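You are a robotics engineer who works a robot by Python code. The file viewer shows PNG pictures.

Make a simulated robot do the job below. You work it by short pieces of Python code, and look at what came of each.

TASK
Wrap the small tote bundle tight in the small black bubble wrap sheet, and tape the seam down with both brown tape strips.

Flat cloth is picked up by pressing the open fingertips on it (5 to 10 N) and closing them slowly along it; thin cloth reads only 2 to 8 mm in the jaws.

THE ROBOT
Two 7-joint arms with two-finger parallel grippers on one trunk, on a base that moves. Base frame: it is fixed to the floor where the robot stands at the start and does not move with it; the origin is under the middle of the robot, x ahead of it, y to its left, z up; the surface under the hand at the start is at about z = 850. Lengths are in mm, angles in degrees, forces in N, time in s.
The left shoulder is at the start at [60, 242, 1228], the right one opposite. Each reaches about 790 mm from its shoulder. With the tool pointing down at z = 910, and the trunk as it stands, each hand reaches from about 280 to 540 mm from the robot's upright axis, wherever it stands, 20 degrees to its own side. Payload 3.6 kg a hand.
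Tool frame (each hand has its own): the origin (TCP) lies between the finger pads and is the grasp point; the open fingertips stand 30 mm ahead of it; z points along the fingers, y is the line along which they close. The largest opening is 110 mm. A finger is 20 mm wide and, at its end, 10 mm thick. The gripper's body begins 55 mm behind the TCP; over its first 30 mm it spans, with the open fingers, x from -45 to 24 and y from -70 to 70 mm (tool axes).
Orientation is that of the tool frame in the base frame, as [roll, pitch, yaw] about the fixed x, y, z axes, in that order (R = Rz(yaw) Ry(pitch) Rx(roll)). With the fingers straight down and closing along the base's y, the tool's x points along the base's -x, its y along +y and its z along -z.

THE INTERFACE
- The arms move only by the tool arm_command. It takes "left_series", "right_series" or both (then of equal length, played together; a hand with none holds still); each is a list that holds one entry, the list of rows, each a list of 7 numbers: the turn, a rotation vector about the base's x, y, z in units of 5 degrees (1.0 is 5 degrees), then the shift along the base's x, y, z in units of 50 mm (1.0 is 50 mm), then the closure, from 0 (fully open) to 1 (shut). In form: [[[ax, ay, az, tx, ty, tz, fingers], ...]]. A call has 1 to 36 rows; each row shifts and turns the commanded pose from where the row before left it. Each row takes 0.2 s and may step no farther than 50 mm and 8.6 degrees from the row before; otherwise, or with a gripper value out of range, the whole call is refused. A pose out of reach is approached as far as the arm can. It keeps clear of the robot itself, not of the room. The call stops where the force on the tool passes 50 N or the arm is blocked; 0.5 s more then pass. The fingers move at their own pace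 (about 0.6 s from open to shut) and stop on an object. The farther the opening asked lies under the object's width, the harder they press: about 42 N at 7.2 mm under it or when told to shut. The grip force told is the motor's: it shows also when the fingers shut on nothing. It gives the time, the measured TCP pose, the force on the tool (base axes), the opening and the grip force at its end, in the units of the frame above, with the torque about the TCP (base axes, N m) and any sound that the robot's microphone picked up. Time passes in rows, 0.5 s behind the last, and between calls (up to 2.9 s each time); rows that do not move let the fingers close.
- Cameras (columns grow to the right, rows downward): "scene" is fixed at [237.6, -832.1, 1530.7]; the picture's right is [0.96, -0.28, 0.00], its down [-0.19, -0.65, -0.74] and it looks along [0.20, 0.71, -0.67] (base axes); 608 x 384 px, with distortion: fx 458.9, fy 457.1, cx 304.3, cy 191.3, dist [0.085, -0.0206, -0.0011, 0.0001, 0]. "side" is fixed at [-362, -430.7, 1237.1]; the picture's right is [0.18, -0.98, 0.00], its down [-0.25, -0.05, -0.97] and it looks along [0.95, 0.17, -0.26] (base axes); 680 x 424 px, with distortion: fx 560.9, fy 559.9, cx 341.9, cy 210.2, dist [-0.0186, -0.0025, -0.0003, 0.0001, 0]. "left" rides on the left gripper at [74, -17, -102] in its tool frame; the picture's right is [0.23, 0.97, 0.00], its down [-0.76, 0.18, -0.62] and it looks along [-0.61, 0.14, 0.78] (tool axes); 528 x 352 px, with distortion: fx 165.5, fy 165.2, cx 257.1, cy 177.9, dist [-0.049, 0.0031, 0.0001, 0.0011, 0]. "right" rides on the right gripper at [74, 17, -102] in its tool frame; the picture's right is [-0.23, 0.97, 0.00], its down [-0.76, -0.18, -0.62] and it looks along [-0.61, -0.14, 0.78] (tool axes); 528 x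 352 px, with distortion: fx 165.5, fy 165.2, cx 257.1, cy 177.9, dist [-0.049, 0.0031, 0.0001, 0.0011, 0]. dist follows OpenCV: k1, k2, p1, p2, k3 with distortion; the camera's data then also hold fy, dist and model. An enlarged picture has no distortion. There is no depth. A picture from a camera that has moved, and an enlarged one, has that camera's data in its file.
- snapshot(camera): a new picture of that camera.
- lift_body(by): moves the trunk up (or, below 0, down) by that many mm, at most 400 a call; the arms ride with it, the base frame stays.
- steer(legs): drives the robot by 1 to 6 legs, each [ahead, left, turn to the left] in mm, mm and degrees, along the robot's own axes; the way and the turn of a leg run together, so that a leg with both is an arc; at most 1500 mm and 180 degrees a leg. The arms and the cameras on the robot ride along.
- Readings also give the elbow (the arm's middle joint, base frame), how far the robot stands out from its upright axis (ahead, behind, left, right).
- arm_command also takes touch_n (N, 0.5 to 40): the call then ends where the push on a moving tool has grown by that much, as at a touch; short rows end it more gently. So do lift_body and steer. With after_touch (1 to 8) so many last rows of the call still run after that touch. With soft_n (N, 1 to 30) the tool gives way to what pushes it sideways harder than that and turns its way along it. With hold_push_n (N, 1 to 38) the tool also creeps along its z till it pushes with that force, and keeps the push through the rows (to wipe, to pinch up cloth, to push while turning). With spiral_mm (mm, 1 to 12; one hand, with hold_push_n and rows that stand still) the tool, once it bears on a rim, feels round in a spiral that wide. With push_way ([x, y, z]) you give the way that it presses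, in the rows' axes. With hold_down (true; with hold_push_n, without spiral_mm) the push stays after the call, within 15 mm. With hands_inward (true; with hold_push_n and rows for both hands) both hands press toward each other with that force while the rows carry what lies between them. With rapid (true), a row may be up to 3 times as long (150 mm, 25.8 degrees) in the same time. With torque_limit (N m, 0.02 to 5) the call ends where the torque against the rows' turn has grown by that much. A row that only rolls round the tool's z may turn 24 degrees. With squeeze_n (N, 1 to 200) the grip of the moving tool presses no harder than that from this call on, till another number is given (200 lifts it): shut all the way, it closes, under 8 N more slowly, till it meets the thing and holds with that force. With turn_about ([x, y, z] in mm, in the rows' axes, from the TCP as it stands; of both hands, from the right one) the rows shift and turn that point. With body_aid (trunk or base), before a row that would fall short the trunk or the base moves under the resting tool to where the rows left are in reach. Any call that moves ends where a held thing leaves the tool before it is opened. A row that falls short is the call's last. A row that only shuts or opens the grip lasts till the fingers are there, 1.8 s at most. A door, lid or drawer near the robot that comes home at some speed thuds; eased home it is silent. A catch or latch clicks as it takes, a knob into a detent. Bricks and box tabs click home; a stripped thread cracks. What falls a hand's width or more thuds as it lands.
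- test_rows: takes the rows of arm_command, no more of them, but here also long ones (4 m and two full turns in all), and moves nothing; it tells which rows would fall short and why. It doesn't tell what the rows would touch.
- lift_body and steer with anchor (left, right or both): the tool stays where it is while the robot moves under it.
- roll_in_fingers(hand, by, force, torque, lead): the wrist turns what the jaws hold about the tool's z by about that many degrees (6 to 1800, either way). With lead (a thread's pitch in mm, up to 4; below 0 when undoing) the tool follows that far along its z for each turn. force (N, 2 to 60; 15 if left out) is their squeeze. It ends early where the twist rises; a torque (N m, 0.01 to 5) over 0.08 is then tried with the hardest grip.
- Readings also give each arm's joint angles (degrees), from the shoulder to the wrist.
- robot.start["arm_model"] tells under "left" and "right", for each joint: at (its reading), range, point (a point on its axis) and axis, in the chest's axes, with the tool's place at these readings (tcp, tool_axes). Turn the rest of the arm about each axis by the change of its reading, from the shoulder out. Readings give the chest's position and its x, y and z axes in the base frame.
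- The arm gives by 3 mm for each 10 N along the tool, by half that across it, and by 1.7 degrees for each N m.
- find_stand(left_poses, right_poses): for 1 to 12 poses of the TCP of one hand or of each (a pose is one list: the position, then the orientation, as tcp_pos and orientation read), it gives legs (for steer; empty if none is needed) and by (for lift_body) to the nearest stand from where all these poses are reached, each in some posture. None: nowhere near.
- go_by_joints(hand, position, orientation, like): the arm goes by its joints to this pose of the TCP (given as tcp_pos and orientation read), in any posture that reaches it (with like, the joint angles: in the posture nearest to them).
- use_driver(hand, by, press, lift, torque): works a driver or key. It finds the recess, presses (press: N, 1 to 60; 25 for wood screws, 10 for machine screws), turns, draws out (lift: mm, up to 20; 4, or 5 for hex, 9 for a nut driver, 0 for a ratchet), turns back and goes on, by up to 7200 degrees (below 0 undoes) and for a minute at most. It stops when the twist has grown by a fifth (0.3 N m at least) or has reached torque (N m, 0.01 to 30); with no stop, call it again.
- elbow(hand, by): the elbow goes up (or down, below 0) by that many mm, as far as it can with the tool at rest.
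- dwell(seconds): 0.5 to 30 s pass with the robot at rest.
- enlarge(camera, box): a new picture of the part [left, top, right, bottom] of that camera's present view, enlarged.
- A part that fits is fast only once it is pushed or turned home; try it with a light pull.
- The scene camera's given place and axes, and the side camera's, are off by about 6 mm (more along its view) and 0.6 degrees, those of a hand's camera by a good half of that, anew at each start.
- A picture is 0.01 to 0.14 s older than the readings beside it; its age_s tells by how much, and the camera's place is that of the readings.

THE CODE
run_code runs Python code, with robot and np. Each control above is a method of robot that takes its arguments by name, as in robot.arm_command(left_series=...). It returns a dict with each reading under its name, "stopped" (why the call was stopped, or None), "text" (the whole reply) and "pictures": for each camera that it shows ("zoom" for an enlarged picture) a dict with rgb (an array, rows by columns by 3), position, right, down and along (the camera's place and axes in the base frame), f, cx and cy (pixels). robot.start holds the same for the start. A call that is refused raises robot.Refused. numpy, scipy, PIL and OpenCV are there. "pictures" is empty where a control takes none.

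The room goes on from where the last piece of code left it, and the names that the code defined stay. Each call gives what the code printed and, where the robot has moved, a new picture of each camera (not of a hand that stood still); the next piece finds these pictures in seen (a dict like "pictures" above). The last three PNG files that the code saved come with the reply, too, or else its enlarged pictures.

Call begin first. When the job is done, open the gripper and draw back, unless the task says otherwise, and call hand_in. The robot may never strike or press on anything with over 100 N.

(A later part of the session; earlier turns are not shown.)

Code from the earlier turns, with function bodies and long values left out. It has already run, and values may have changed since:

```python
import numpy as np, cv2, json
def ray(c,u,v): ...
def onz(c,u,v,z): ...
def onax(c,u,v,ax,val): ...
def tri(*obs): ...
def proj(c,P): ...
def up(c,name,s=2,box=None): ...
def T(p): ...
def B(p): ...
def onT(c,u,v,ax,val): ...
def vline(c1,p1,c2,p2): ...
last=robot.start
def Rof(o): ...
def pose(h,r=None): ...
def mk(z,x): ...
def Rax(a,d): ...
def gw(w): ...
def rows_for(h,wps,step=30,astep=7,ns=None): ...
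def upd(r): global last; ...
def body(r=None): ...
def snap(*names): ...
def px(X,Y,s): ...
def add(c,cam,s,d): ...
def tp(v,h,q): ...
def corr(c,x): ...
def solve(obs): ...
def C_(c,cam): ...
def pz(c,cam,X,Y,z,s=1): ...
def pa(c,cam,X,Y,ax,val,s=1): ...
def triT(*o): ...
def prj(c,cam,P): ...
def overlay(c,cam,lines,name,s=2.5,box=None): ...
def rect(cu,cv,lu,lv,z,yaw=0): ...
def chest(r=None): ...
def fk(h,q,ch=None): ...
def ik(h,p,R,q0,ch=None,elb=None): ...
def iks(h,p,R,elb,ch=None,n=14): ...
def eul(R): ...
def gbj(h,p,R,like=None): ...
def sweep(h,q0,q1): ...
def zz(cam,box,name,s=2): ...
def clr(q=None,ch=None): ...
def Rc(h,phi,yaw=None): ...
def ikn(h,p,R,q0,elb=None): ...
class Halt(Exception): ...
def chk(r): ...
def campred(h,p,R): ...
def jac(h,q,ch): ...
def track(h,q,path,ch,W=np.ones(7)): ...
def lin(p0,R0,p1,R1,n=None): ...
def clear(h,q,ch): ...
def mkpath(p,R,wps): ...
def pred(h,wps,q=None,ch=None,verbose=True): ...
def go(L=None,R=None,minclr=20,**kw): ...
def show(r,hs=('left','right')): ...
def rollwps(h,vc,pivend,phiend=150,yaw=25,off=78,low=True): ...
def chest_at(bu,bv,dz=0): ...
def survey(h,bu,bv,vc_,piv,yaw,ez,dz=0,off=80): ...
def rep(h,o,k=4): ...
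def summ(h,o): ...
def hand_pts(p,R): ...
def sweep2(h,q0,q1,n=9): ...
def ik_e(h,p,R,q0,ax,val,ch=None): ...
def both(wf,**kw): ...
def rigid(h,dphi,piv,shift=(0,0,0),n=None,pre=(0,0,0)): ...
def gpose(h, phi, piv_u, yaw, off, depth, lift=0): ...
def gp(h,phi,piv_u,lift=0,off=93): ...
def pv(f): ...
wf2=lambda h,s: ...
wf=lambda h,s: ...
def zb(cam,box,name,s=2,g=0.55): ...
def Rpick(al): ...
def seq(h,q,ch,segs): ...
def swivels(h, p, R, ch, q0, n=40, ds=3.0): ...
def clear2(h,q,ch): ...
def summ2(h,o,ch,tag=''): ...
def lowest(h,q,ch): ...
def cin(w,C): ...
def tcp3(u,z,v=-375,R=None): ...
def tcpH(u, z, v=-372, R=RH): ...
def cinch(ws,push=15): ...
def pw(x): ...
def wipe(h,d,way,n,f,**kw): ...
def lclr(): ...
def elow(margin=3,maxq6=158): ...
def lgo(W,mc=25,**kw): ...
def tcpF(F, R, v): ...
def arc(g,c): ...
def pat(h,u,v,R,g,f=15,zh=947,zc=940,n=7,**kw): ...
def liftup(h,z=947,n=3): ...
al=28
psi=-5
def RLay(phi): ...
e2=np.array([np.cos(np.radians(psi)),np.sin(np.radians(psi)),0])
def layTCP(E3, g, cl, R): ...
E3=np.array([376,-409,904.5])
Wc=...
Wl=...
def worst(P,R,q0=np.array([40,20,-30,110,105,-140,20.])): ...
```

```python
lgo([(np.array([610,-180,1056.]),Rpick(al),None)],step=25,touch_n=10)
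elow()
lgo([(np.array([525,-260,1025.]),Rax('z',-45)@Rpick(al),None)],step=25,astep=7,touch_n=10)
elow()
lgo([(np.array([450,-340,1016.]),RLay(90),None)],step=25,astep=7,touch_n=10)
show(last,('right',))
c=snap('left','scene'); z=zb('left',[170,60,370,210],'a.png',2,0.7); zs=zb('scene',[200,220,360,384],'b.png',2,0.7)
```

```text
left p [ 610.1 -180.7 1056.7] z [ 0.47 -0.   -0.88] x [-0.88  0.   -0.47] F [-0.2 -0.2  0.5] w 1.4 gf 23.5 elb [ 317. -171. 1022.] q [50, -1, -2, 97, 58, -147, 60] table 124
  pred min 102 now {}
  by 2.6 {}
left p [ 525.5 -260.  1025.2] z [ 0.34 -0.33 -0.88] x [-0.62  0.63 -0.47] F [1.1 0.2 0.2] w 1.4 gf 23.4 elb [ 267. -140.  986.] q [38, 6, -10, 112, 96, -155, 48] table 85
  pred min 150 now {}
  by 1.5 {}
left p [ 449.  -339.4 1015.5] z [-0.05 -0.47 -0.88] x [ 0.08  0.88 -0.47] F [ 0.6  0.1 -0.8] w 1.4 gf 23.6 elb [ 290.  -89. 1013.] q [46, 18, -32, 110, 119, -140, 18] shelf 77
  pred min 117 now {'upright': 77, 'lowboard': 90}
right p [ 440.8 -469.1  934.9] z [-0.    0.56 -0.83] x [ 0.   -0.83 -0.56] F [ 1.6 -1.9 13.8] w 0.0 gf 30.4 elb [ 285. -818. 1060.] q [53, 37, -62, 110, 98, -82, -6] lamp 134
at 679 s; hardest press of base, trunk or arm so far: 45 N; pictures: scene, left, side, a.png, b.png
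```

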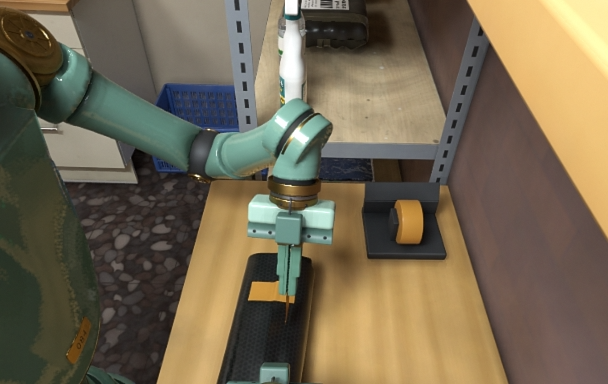

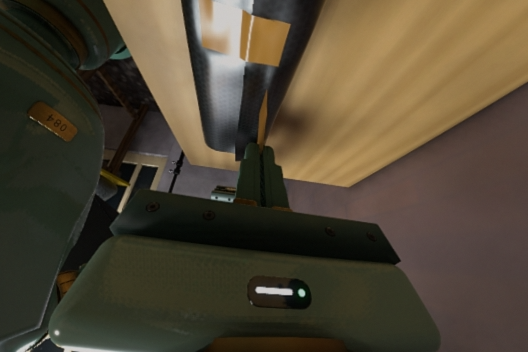

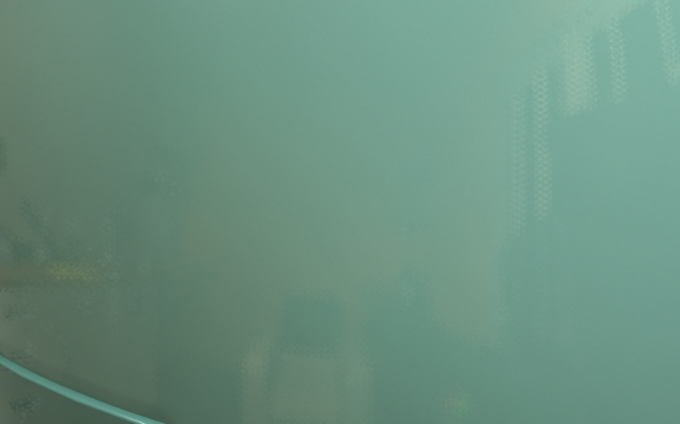

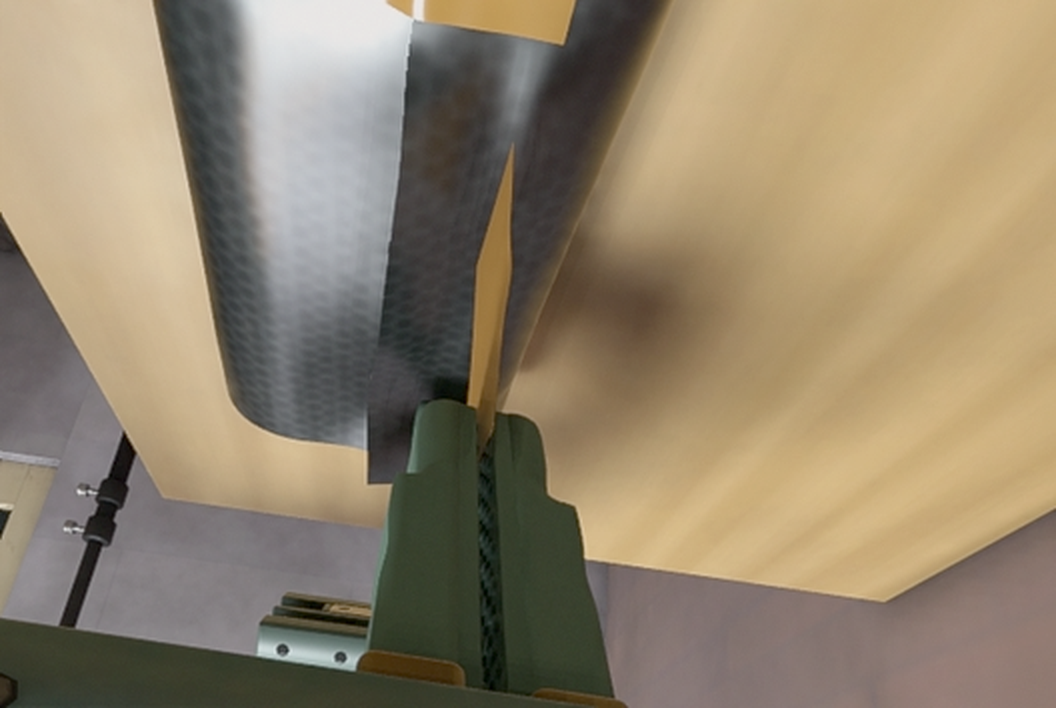

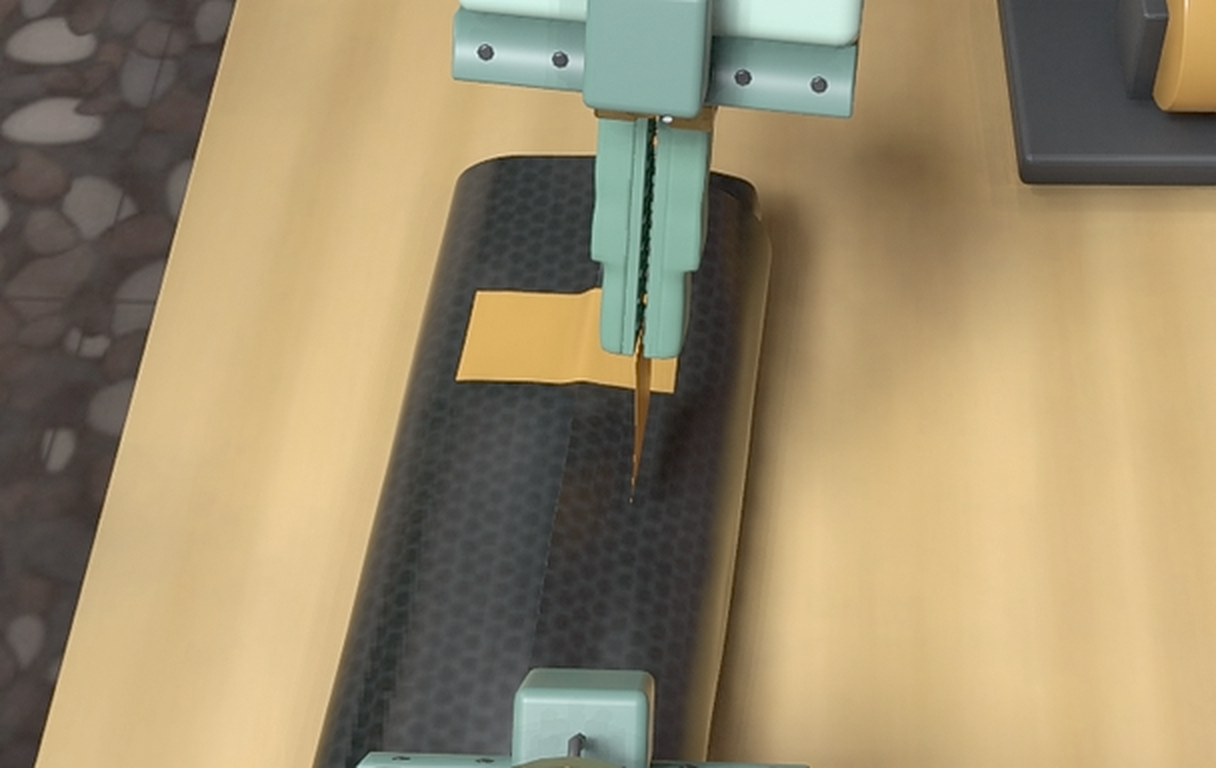

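```python
for X,Y in [(411,25),(405,100),(390,240),(376,345),(367,420)]: print('seam',pz(z,'left',X,Y,909,2), end=' ')
print()
for X,Y in [(571,422),(556,510),(540,610)]: print('seam scene',pz(zs,'scene',X,Y,909,2), end=' ')
print()
print('right corner',triT((z,'left',476,270,2),(zs,'scene',632,501,2)))
pL,RLm=pose('left')
Pc=triT((z,'left',476,270,2),(zs,'scene',632,501,2))[0]
for zz_ in (922,924,926): print(zz_,'left corner',pz(z,'left',513,143,zz_,2),'right corner',pz(z,'left',476,270,zz_,2))
print('lowest finger corner',pL+RLm@[10,0,30])
print('R tip', pose('right')[0]+pose('right')[1]@[10,0,30], pose('right')[0]+pose('right')[1]@[-10,0,30])
```

```text
seam [ 422.4 -319.9  909. ] seam [ 421.7 -336.5  909. ] seam [ 419.  -378.2  909. ] seam [ 415.  -424.6  909. ] seam [ 411.3 -471.   909. ] 
seam scene [ 421.6 -331.1  909. ] seam scene [ 419.6 -363.2  909. ] seam scene [ 417.8 -397.2  909. ] 
right corner (array([ 444. , -368.2,  924.4]), [0.4, 0.4])
922 left corner [ 447.1 -332.4  922. ] right corner [ 443.7 -370.7  922. ]
924 left corner [ 447.1 -330.9  924. ] right corner [ 443.6 -368.6  924. ]
926 left corner [ 447.  -329.3  926. ] right corner [ 443.6 -366.6  926. ]
lowest finger corner [ 448.3 -344.8  984.3]
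R tip [ 440.8 -460.4  904.5] [ 440.7 -443.9  915.8]
at 679 s; hardest press of base, trunk or arm so far: 45 N; pictures: none, as the robot has not moved
```

```python
def layTCP(E3,g,cl,R):
    F=E3+cl*(np.cos(np.radians(g))*e2+np.array([0,0,np.sin(np.radians(g))]))+5.0*np.array([-e2[1],e2[0],0])
    return F-R@np.array([10,0,30.])
E3=np.array([381,-409,904.5])
P=layTCP(E3,73,60.2,RLay(100))
lgo([(P+[5,10,18],RLay(97),None),(P+[0,0,8],RLay(100),None,3)],step=15,astep=5,touch_n=6)
show(last,('right',))
c=snap('left','scene'); z=zb('left',[170,60,370,210],'a.png',2,0.7); zs=zb('scene',[200,220,360,384],'b.png',2,0.7); zr=zb('right',[220,100,380,220],'c.png',2,0.6)
```

```text
left p [ 406.3 -402.  1001.3] z [-0.19 -0.45 -0.87] x [-0.01  0.89 -0.45] F [ 0.3 -0.6  0. ] w 1.4 gf 24.0 elb [ 297. -120. 1014.] q [47, 12, -42, 109, 120, -137, 30] shelf 106
  pred min 83 now {}
right p [ 440.8 -469.2  934.9] z [-0.    0.56 -0.83] x [ 0.   -0.83 -0.56] F [ 2.6 -0.7 12.4] w 0.0 gf 30.2 elb [ 282. -819. 1059.] q [53, 37, -62, 110, 98, -82, -7] lamp 134
at 683 s; hardest press of base, trunk or arm so far: 45 N; pictures: scene, left, side, a.png, b.png, c.png
```

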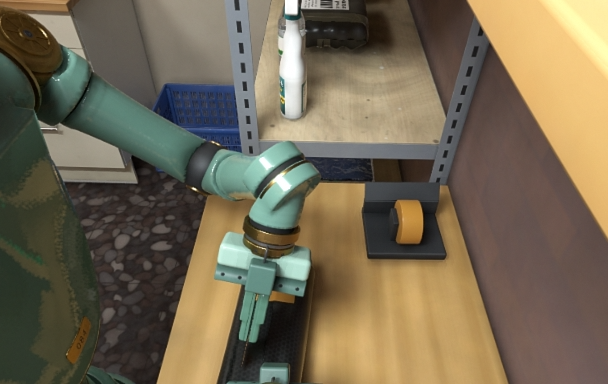

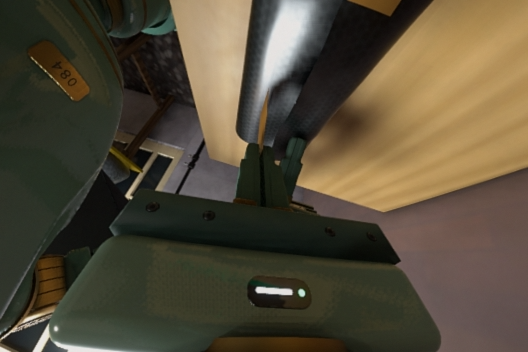

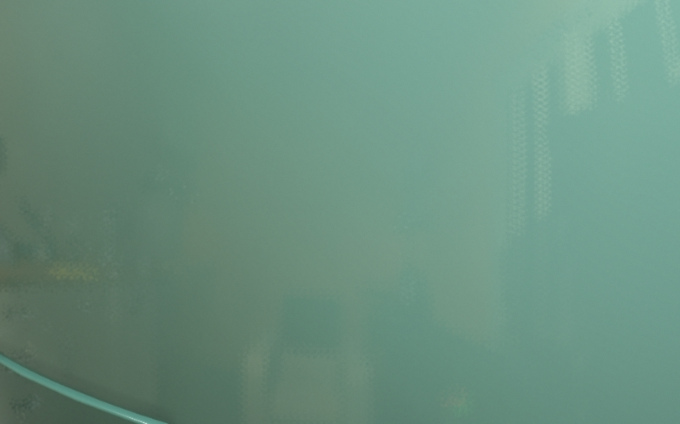

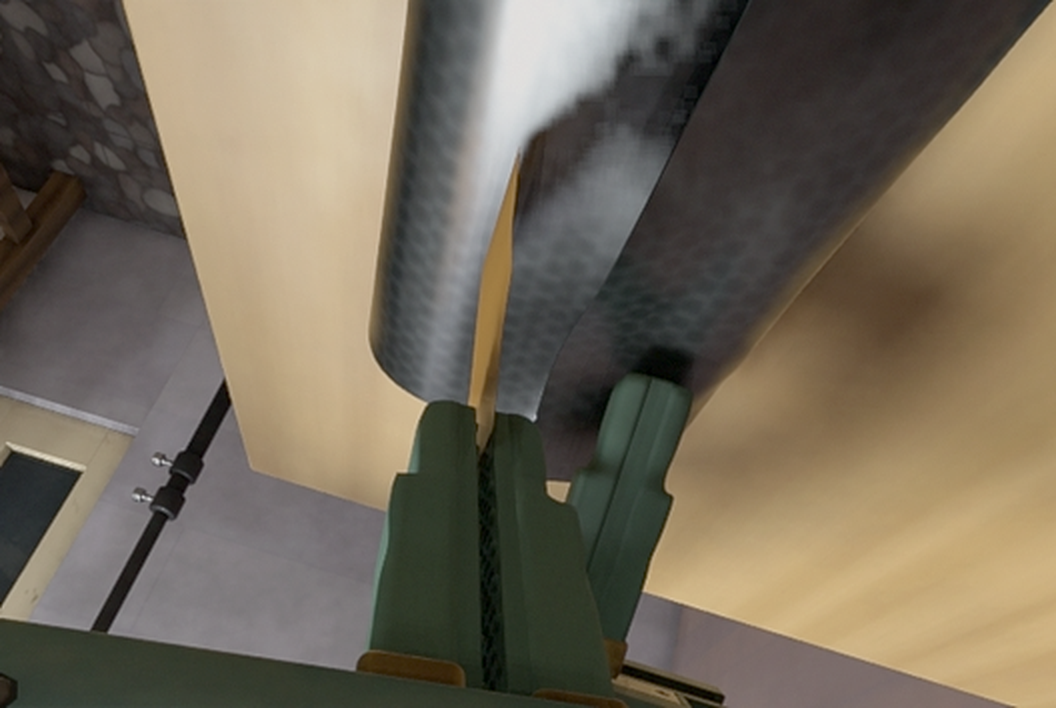

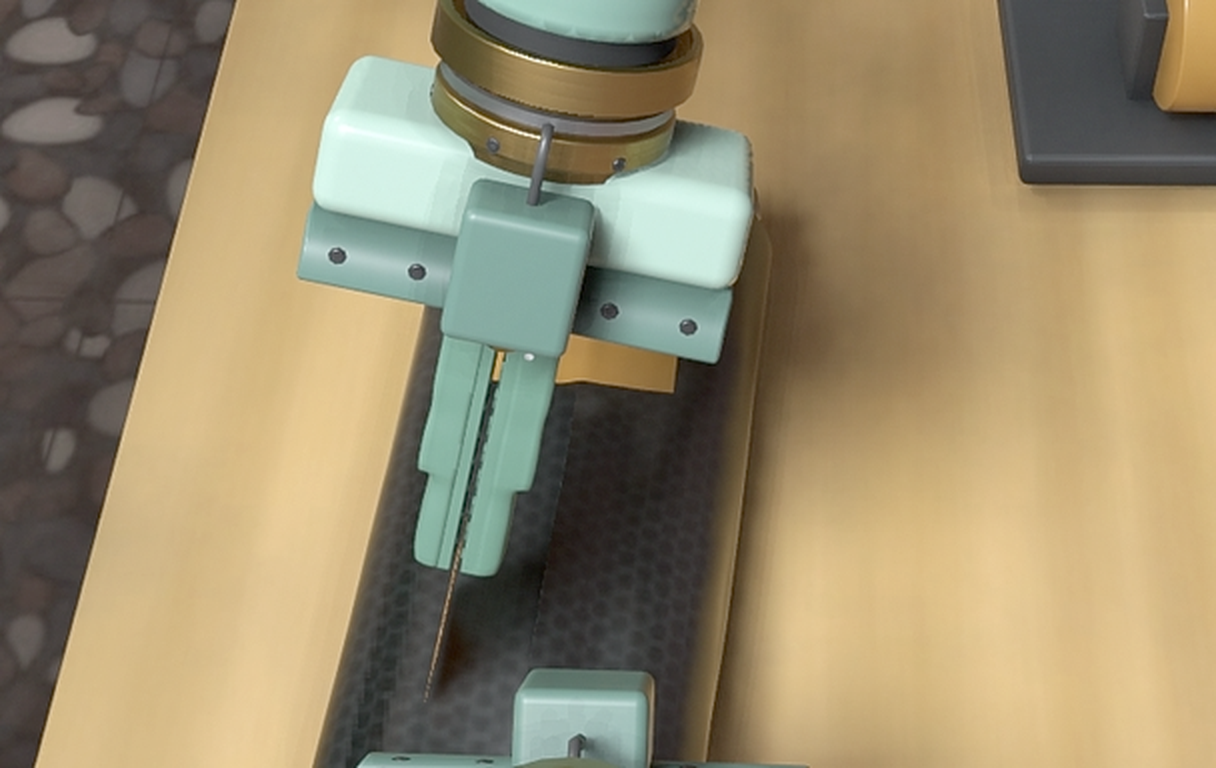

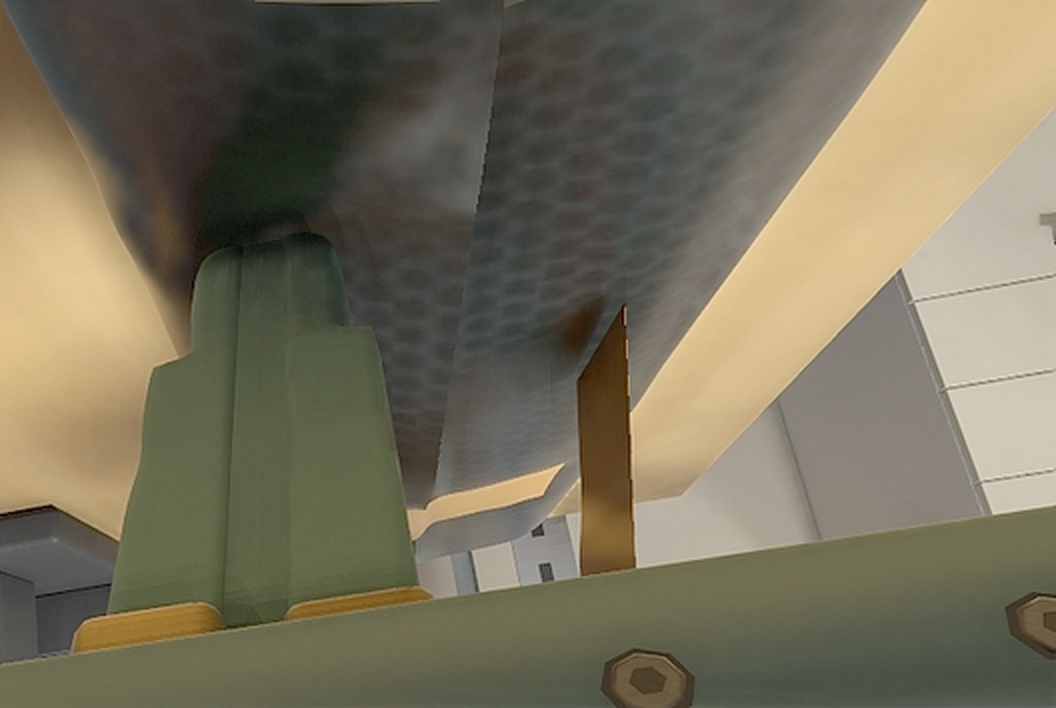

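```python
print('right corner',triT((zr,'right',624,305,2),(zs,'scene',427,701,2),(z,'left',484,272,2)))
print('left corner',triT((zr,'right',578,380,2),(z,'left',521,148,2)))
for zz_ in (906,909,912):
    print(zz_,'L',[pz(z,'left',X,Y,zz_,2)[:2].round(1).tolist() for X,Y in [(748,0),(690,115),(630,240),(597,296),(560,345),(537,415)]])
    print(zz_,'R',[pz(zr,'right',X,Y,zz_,2)[:2].round(1).tolist() for X,Y in [(503,10),(490,130),(470,260),(455,360),(442,440)]])
    print(zz_,'S',[pz(zs,'scene',X,Y,zz_,2)[:2].round(1).tolist() for X,Y in [(571,422),(556,510),(540,610),(533,650)]])
```

```text
right corner (array([ 385.5, -428.4,  911.5]), [2.2, 2.1, 0.4])
left corner (array([ 387.2, -392.4,  910.7]), [1.3, 1.3])
906 L [[421.9, -355.8], [420.2, -377.6], [418.4, -410.1], [415.8, -429.8], [410.8, -451.5], [411.3, -486.3]]
906 R [[406.1, -496.6], [406.5, -476.4], [408.1, -443.4], [410.1, -402.9], [412.8, -351.2]]
906 S [[421.4, -329.2], [419.3, -361.5], [417.5, -395.6], [416.6, -408.6]]
909 L [[421.6, -354.4], [419.9, -375.8], [418.1, -407.6], [415.5, -426.9], [410.7, -448.2], [411.1, -482.4]]
909 R [[406.9, -500.1], [407.3, -480.8], [408.8, -449.3], [410.7, -410.4], [413.3, -361.0]]
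909 S [[421.6, -331.1], [419.6, -363.2], [417.8, -397.2], [416.9, -410.2]]
912 L [[421.2, -352.9], [419.6, -373.9], [417.8, -405.1], [415.3, -424.0], [410.6, -444.9], [411.0, -478.4]]
912 R [[407.7, -503.7], [408.1, -485.2], [409.5, -455.1], [411.3, -417.9], [413.8, -370.7]]
912 S [[421.9, -333.0], [419.9, -365.0], [418.1, -398.8], [417.2, -411.7]]
at 683 s; hardest press of base, trunk or arm so far: 45 N; pictures: none, as the robot has not moved
```

```python
lgo([(layTCP(E3,73,58.5,RLay(100)),RLay(100),None,4),(layTCP(E3,62,57,RLay(100)),RLay(100),None,4)],step=4,astep=5,touch_n=5)
c=snap('left','scene'); z=zb('left',[170,60,370,210],'a.png',2,0.7); zs=zb('scene',[200,220,360,384],'b.png',2,0.7); zr=zb('right',[220,100,380,220],'c.png',2,0.6)
```

```text
left p [ 413.1 -400.8  985. ] z [-0.2  -0.45 -0.87] x [-0.    0.89 -0.46] F [-0.1 -0.1  0.1] w 1.4 gf 23.6 elb [ 290. -126. 1004.] q [45, 11, -40, 106, 118, -137, 25] table 104
  pred min 110 now {}
at 685 s; hardest press of base, trunk or arm so far: 45 N; pictures: scene, left, side, a.png, b.png, c.png
```

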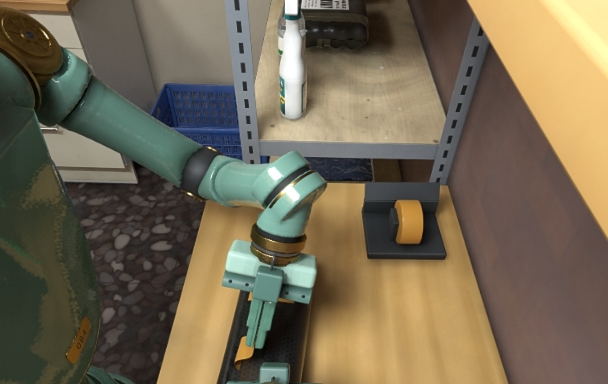

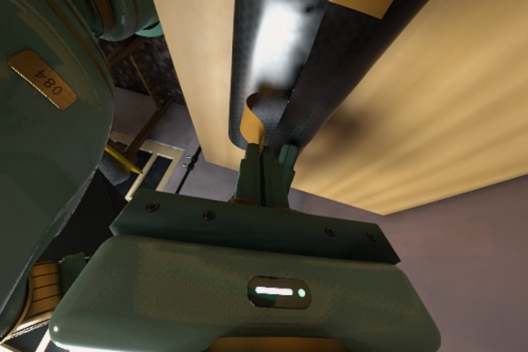

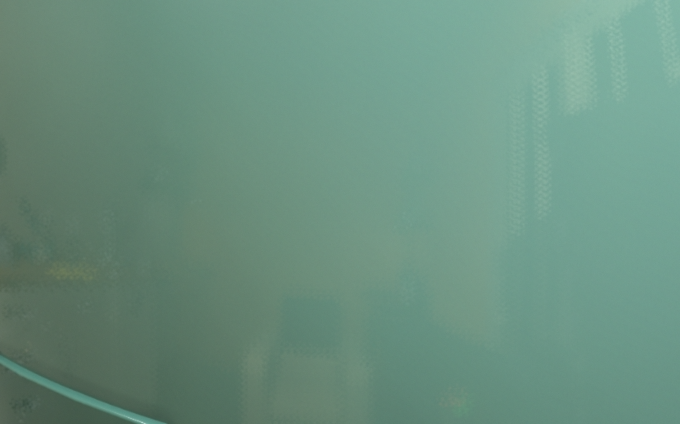

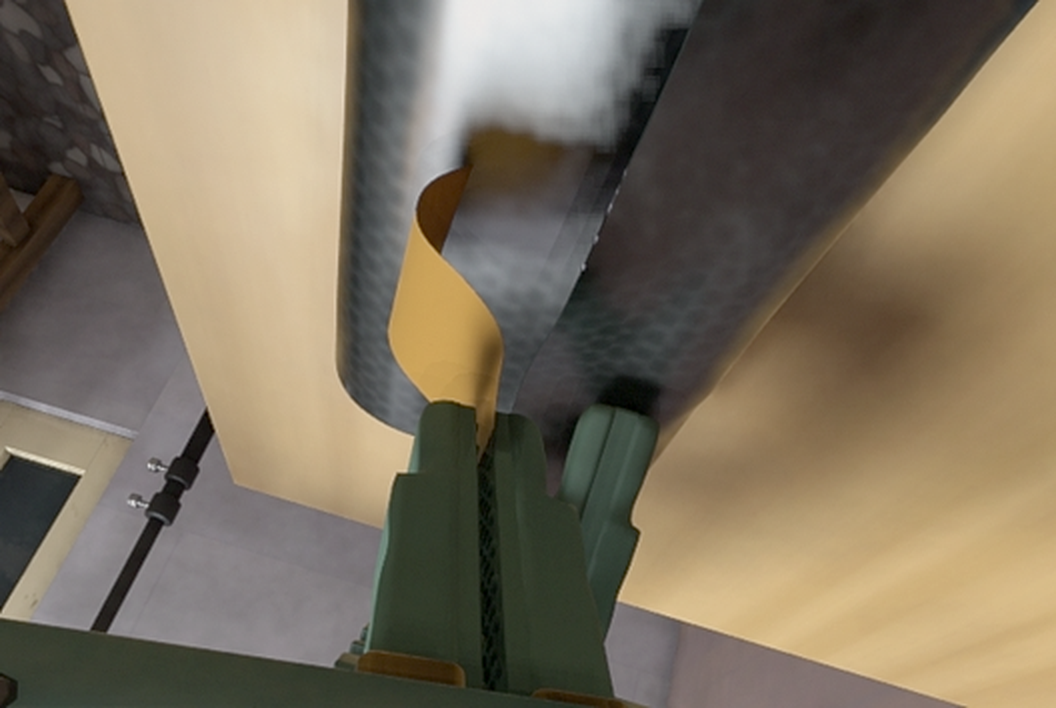

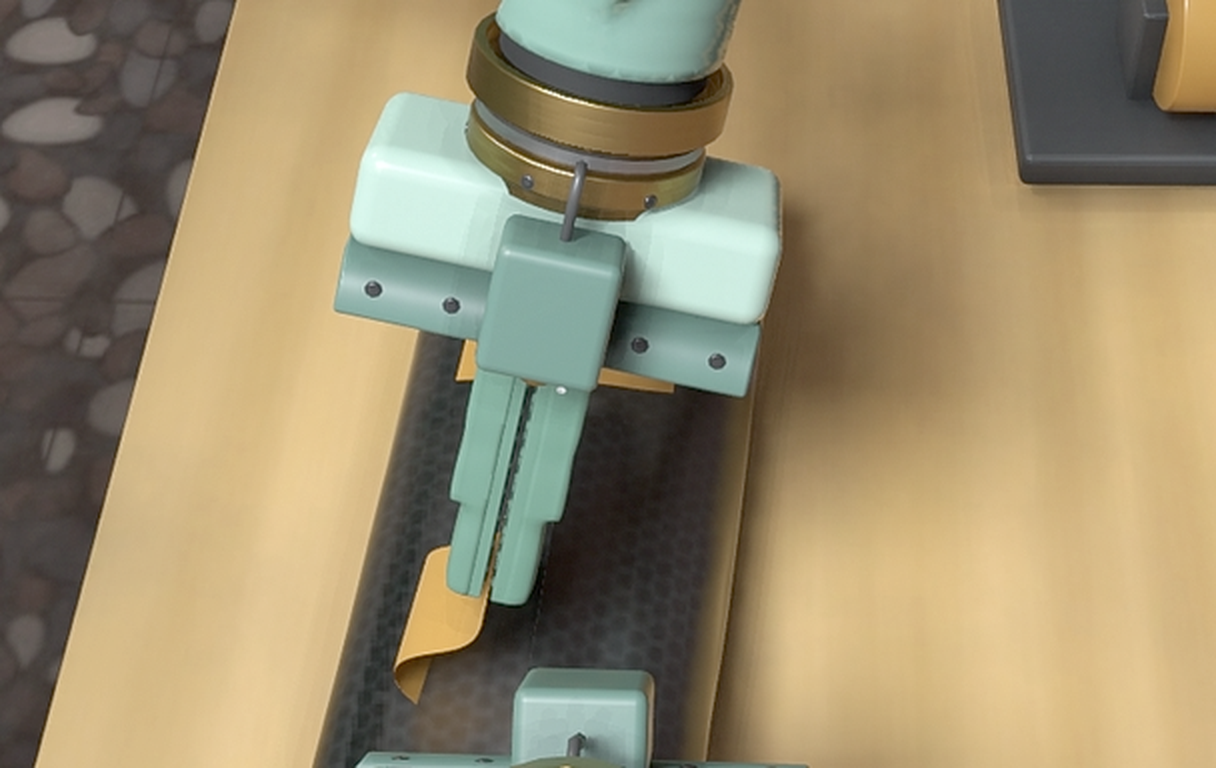

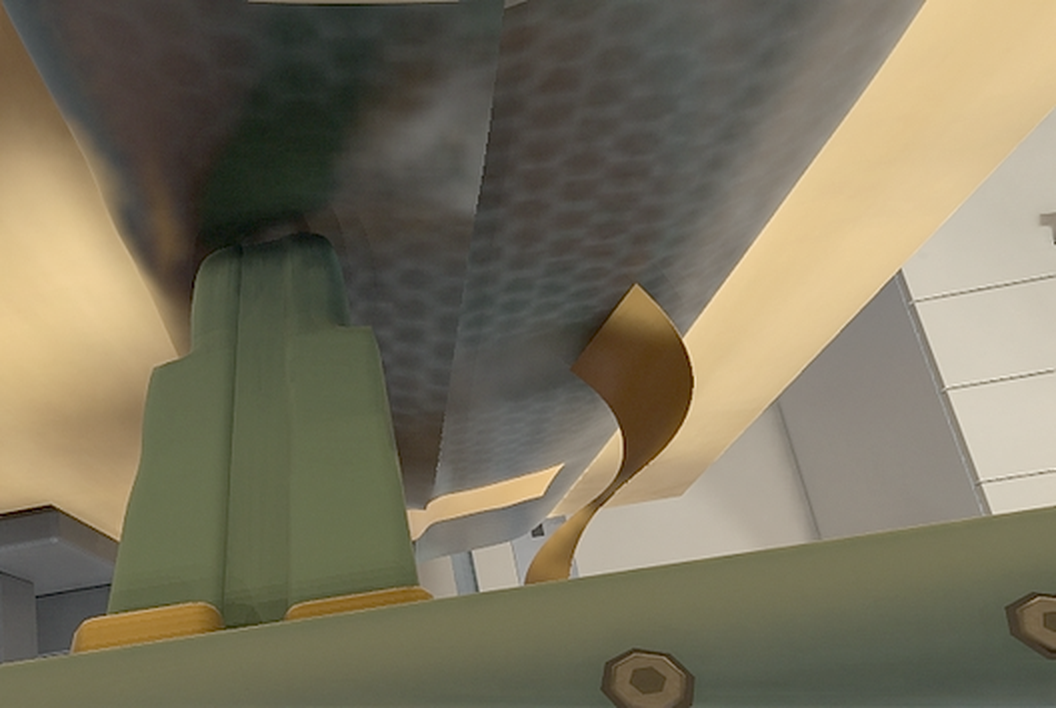

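```python
P=layTCP(E3,73,60.2,RLay(100))
lgo([(P+[0,0,2],RLay(100),None,3),(P+[0,0,10],RLay(100),None,3),(P+[-8,1,8],RLay(100),None,3)],step=5,astep=5,touch_n=5)
c=snap('left','scene'); z=zb('left',[170,60,370,210],'a.png',2,0.7); zs=zb('scene',[200,220,360,384],'b.png',2,0.7); zr=zb('right',[220,100,380,220],'c.png',2,0.6)
```

```text
left p [ 397.3 -400.4 1000.2] z [-0.2  -0.45 -0.87] x [-0.    0.89 -0.46] F [ 0.7 -0.9  0.2] w 1.4 gf 23.6 elb [ 295. -115. 1009.] q [46, 13, -42, 111, 121, -137, 30] shelf 104
  pred min 102 now {}
at 687 s; hardest press of base, trunk or arm so far: 45 N; pictures: scene, left, side, a.png, b.png, c.png
```

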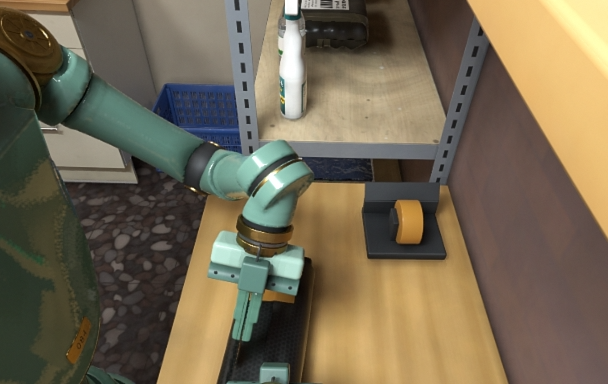

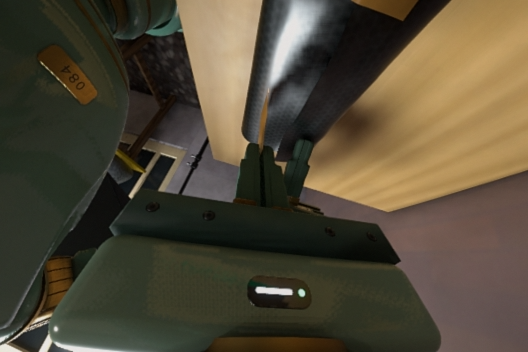

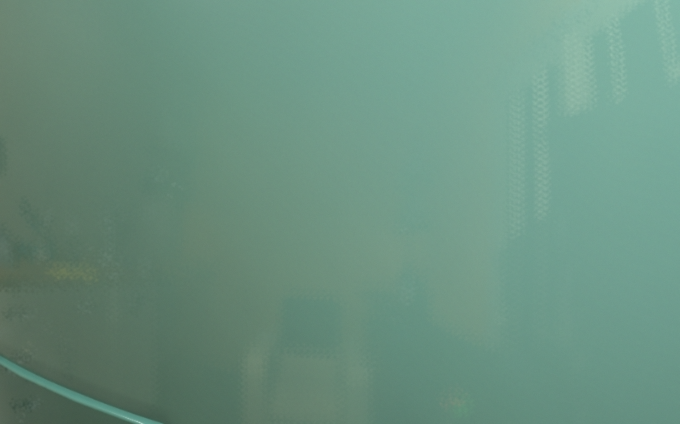

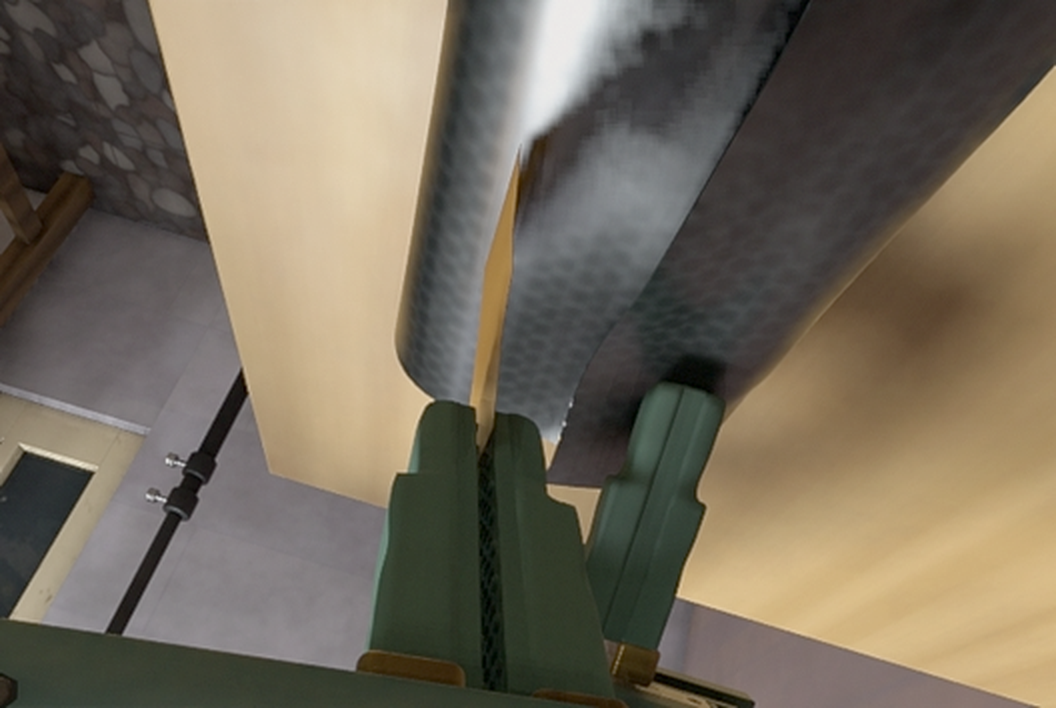

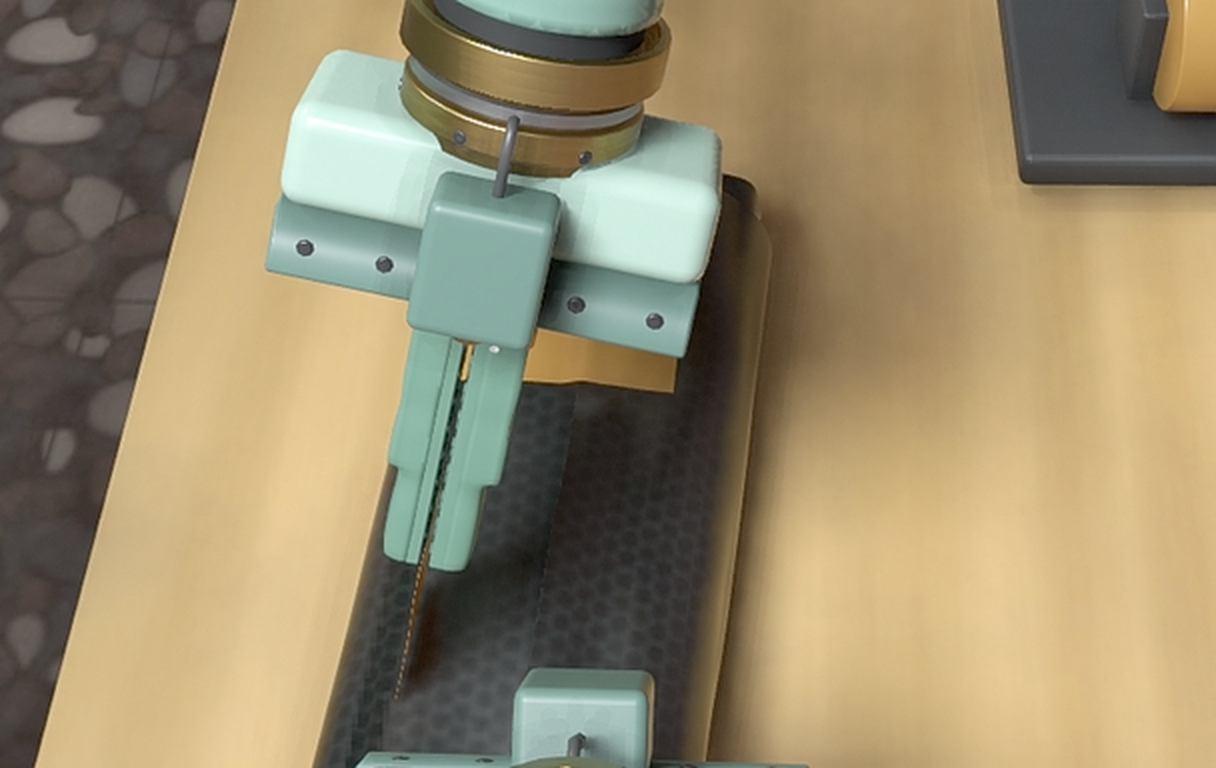

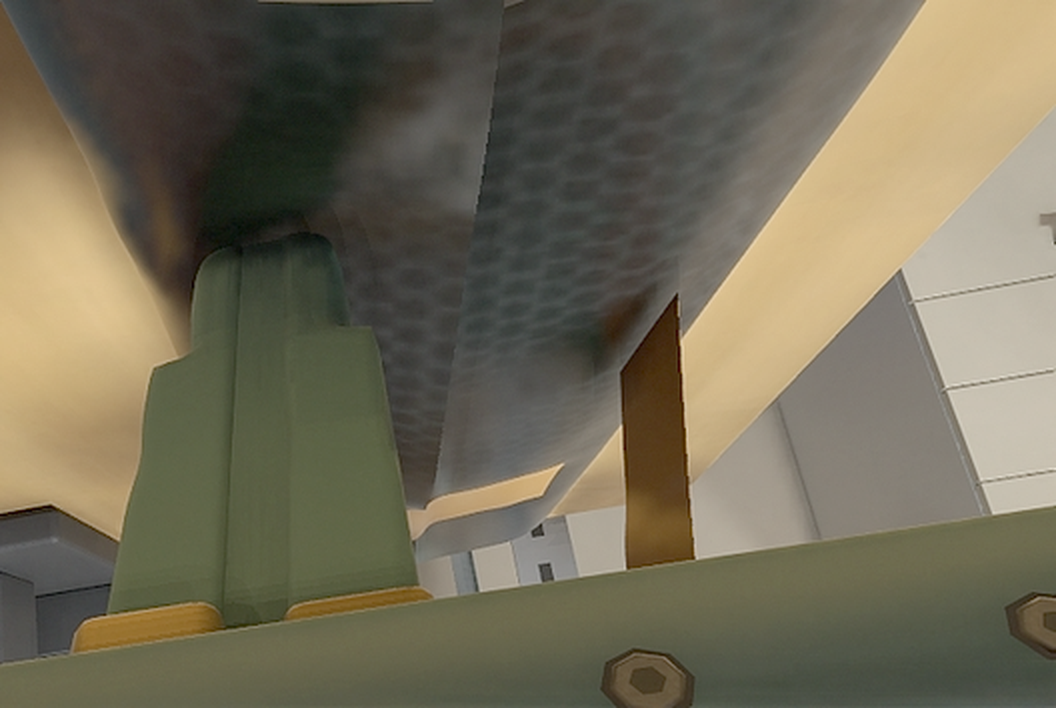

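```python
E3=np.array([378,-409,906.3])
print(layTCP(E3,77,60.2,RLay(100)),pose('left')[0])
lgo([(layTCP(E3,77,60.0,RLay(100)),RLay(100),None,3),(layTCP(E3,68,59.3,RLay(98)),RLay(98),None,4),(layTCP(E3,57,58.2,RLay(98)),RLay(98),None,4)],step=4,astep=5,touch_n=5)
c=snap('left','scene'); z=zb('left',[170,60,370,210],'a.png',2,0.7); zs=zb('scene',[200,220,360,384],'b.png',2,0.7); zr=zb('right',[220,100,380,220],'c.png',2,0.6)
```

```text
[ 397.8 -400.4  995.7] [ 397.3 -400.4 1000.2]
left p [ 412.9 -401.   986.8] z [-0.16 -0.46 -0.87] x [ 0.01  0.88 -0.47] F [0.1 0.  0.3] w 1.4 gf 23.9 elb [ 288. -125. 1001.] q [44, 11, -40, 108, 115, -136, 25] table 101
  pred min 107 now {}
at 690 s; hardest press of base, trunk or arm so far: 45 N; pictures: scene, left, side, a.png, b.png, c.png
```

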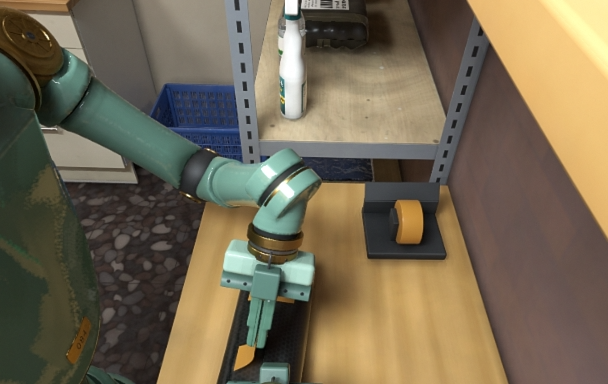

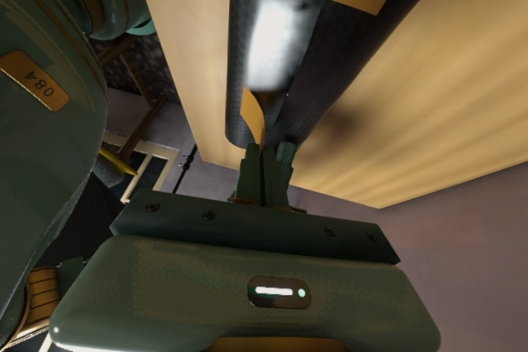

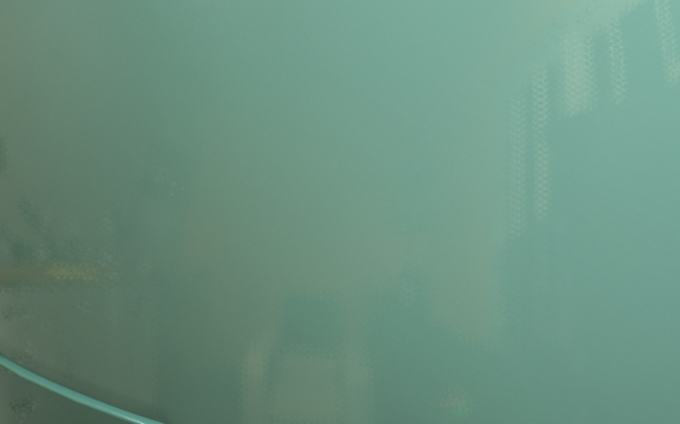

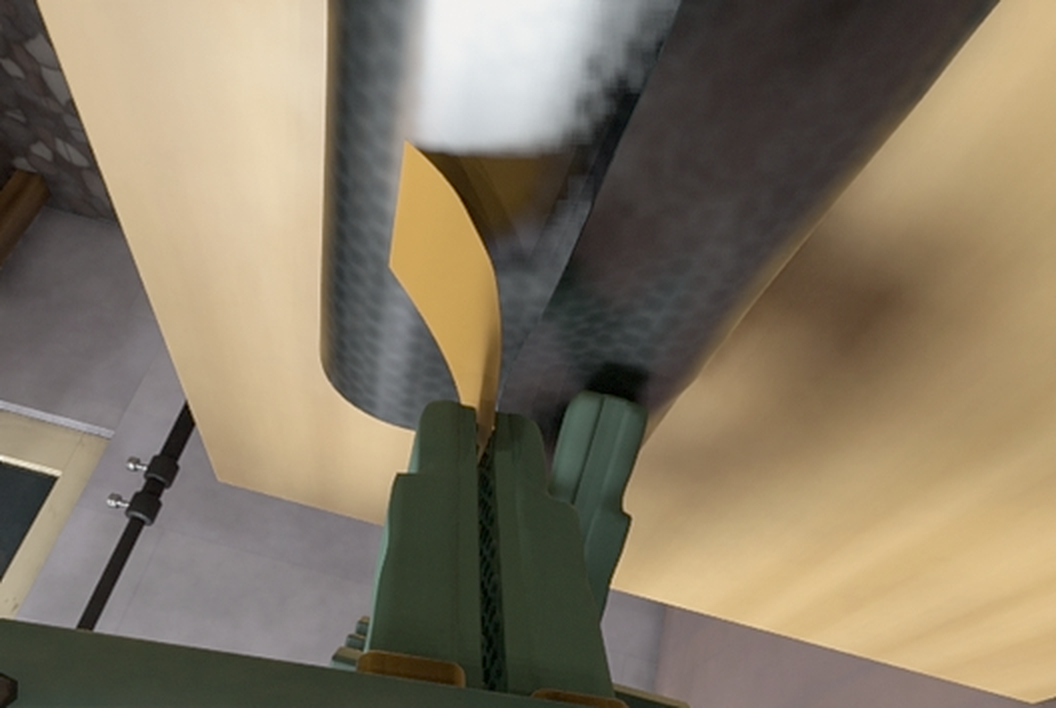

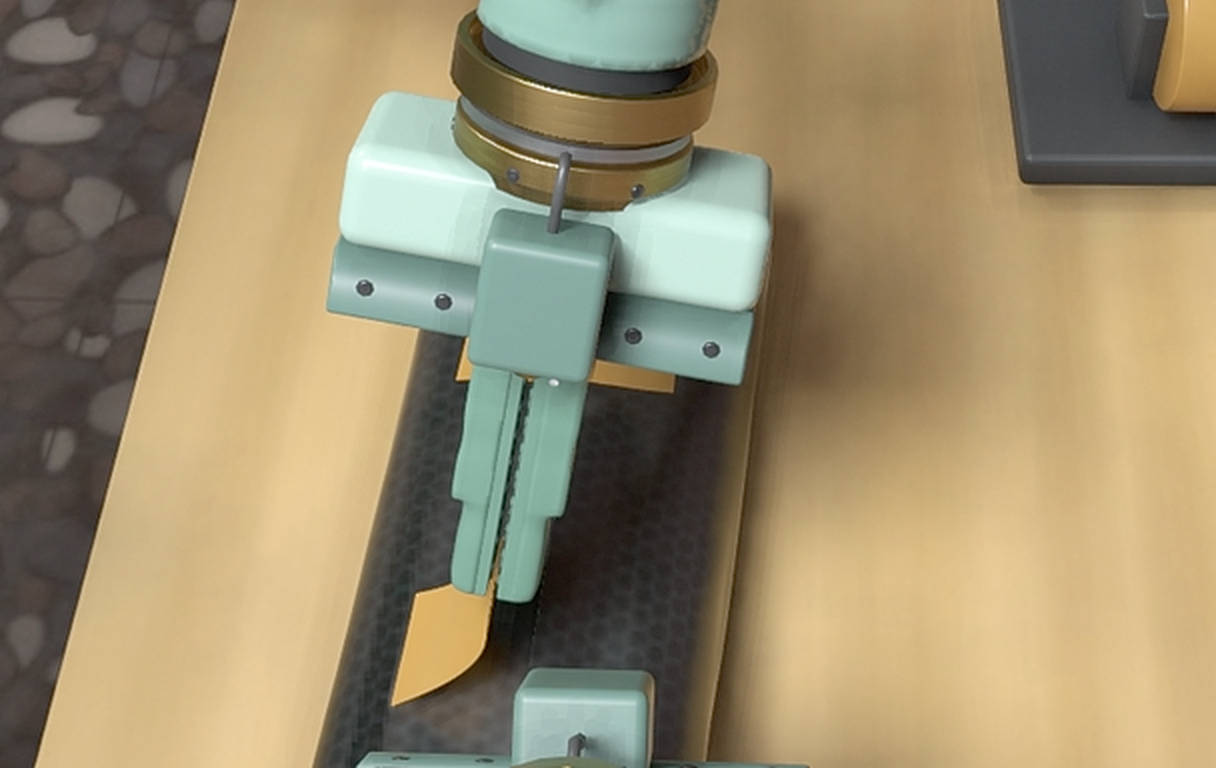

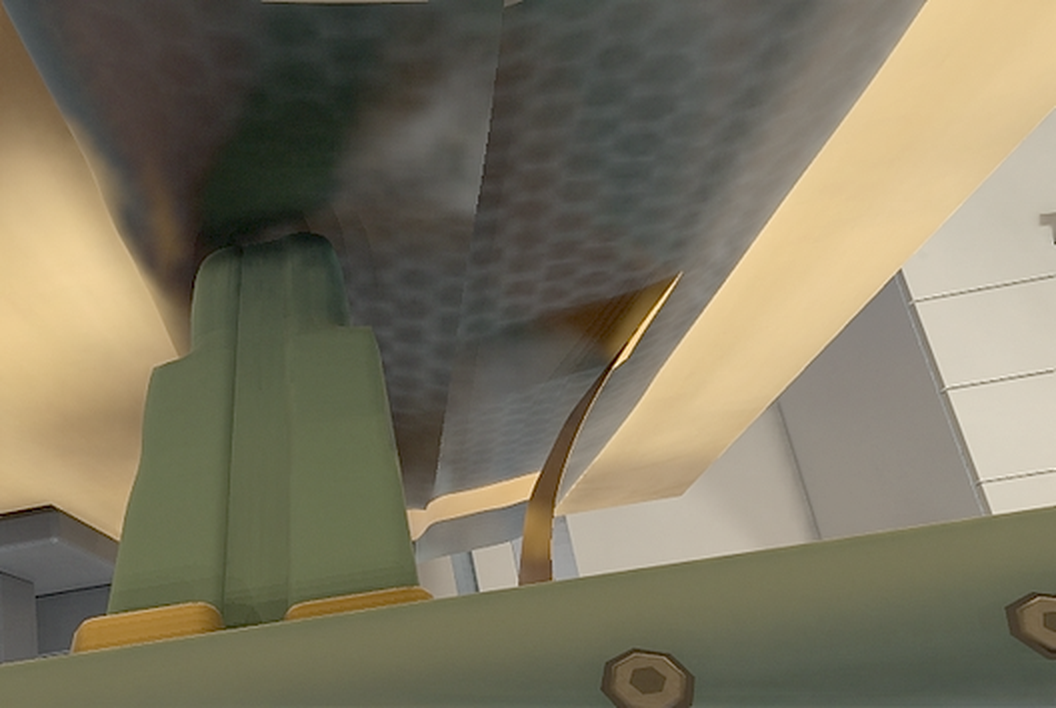

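```python
lgo([(layTCP(E3,g,cl,RLay(ph)),RLay(ph),None,4) for g,cl,ph in [(45,56.8,98),(33,56.6,97),(22,56.8,94)]],step=4,astep=5,touch_n=5)
c=snap('left','scene'); z=zb('left',[170,60,370,210],'a.png',2,0.7); zs=zb('scene',[200,220,360,384],'b.png',2,0.7); zr=zb('right',[220,100,380,220],'c.png',2,0.6)
```

```text
left p [ 434.2 -403.4  958.8] z [-0.1  -0.46 -0.88] x [ 0.05  0.88 -0.47] F [-0.2  0.2 -0.1] w 1.4 gf 23.9 elb [ 267. -151.  983.] q [39, 7, -35, 104, 105, -137, 14] table 82
  pred min 122 now {}
at 692 s; hardest press of base, trunk or arm so far: 45 N; pictures: scene, left, side, a.png, b.png, c.png
```

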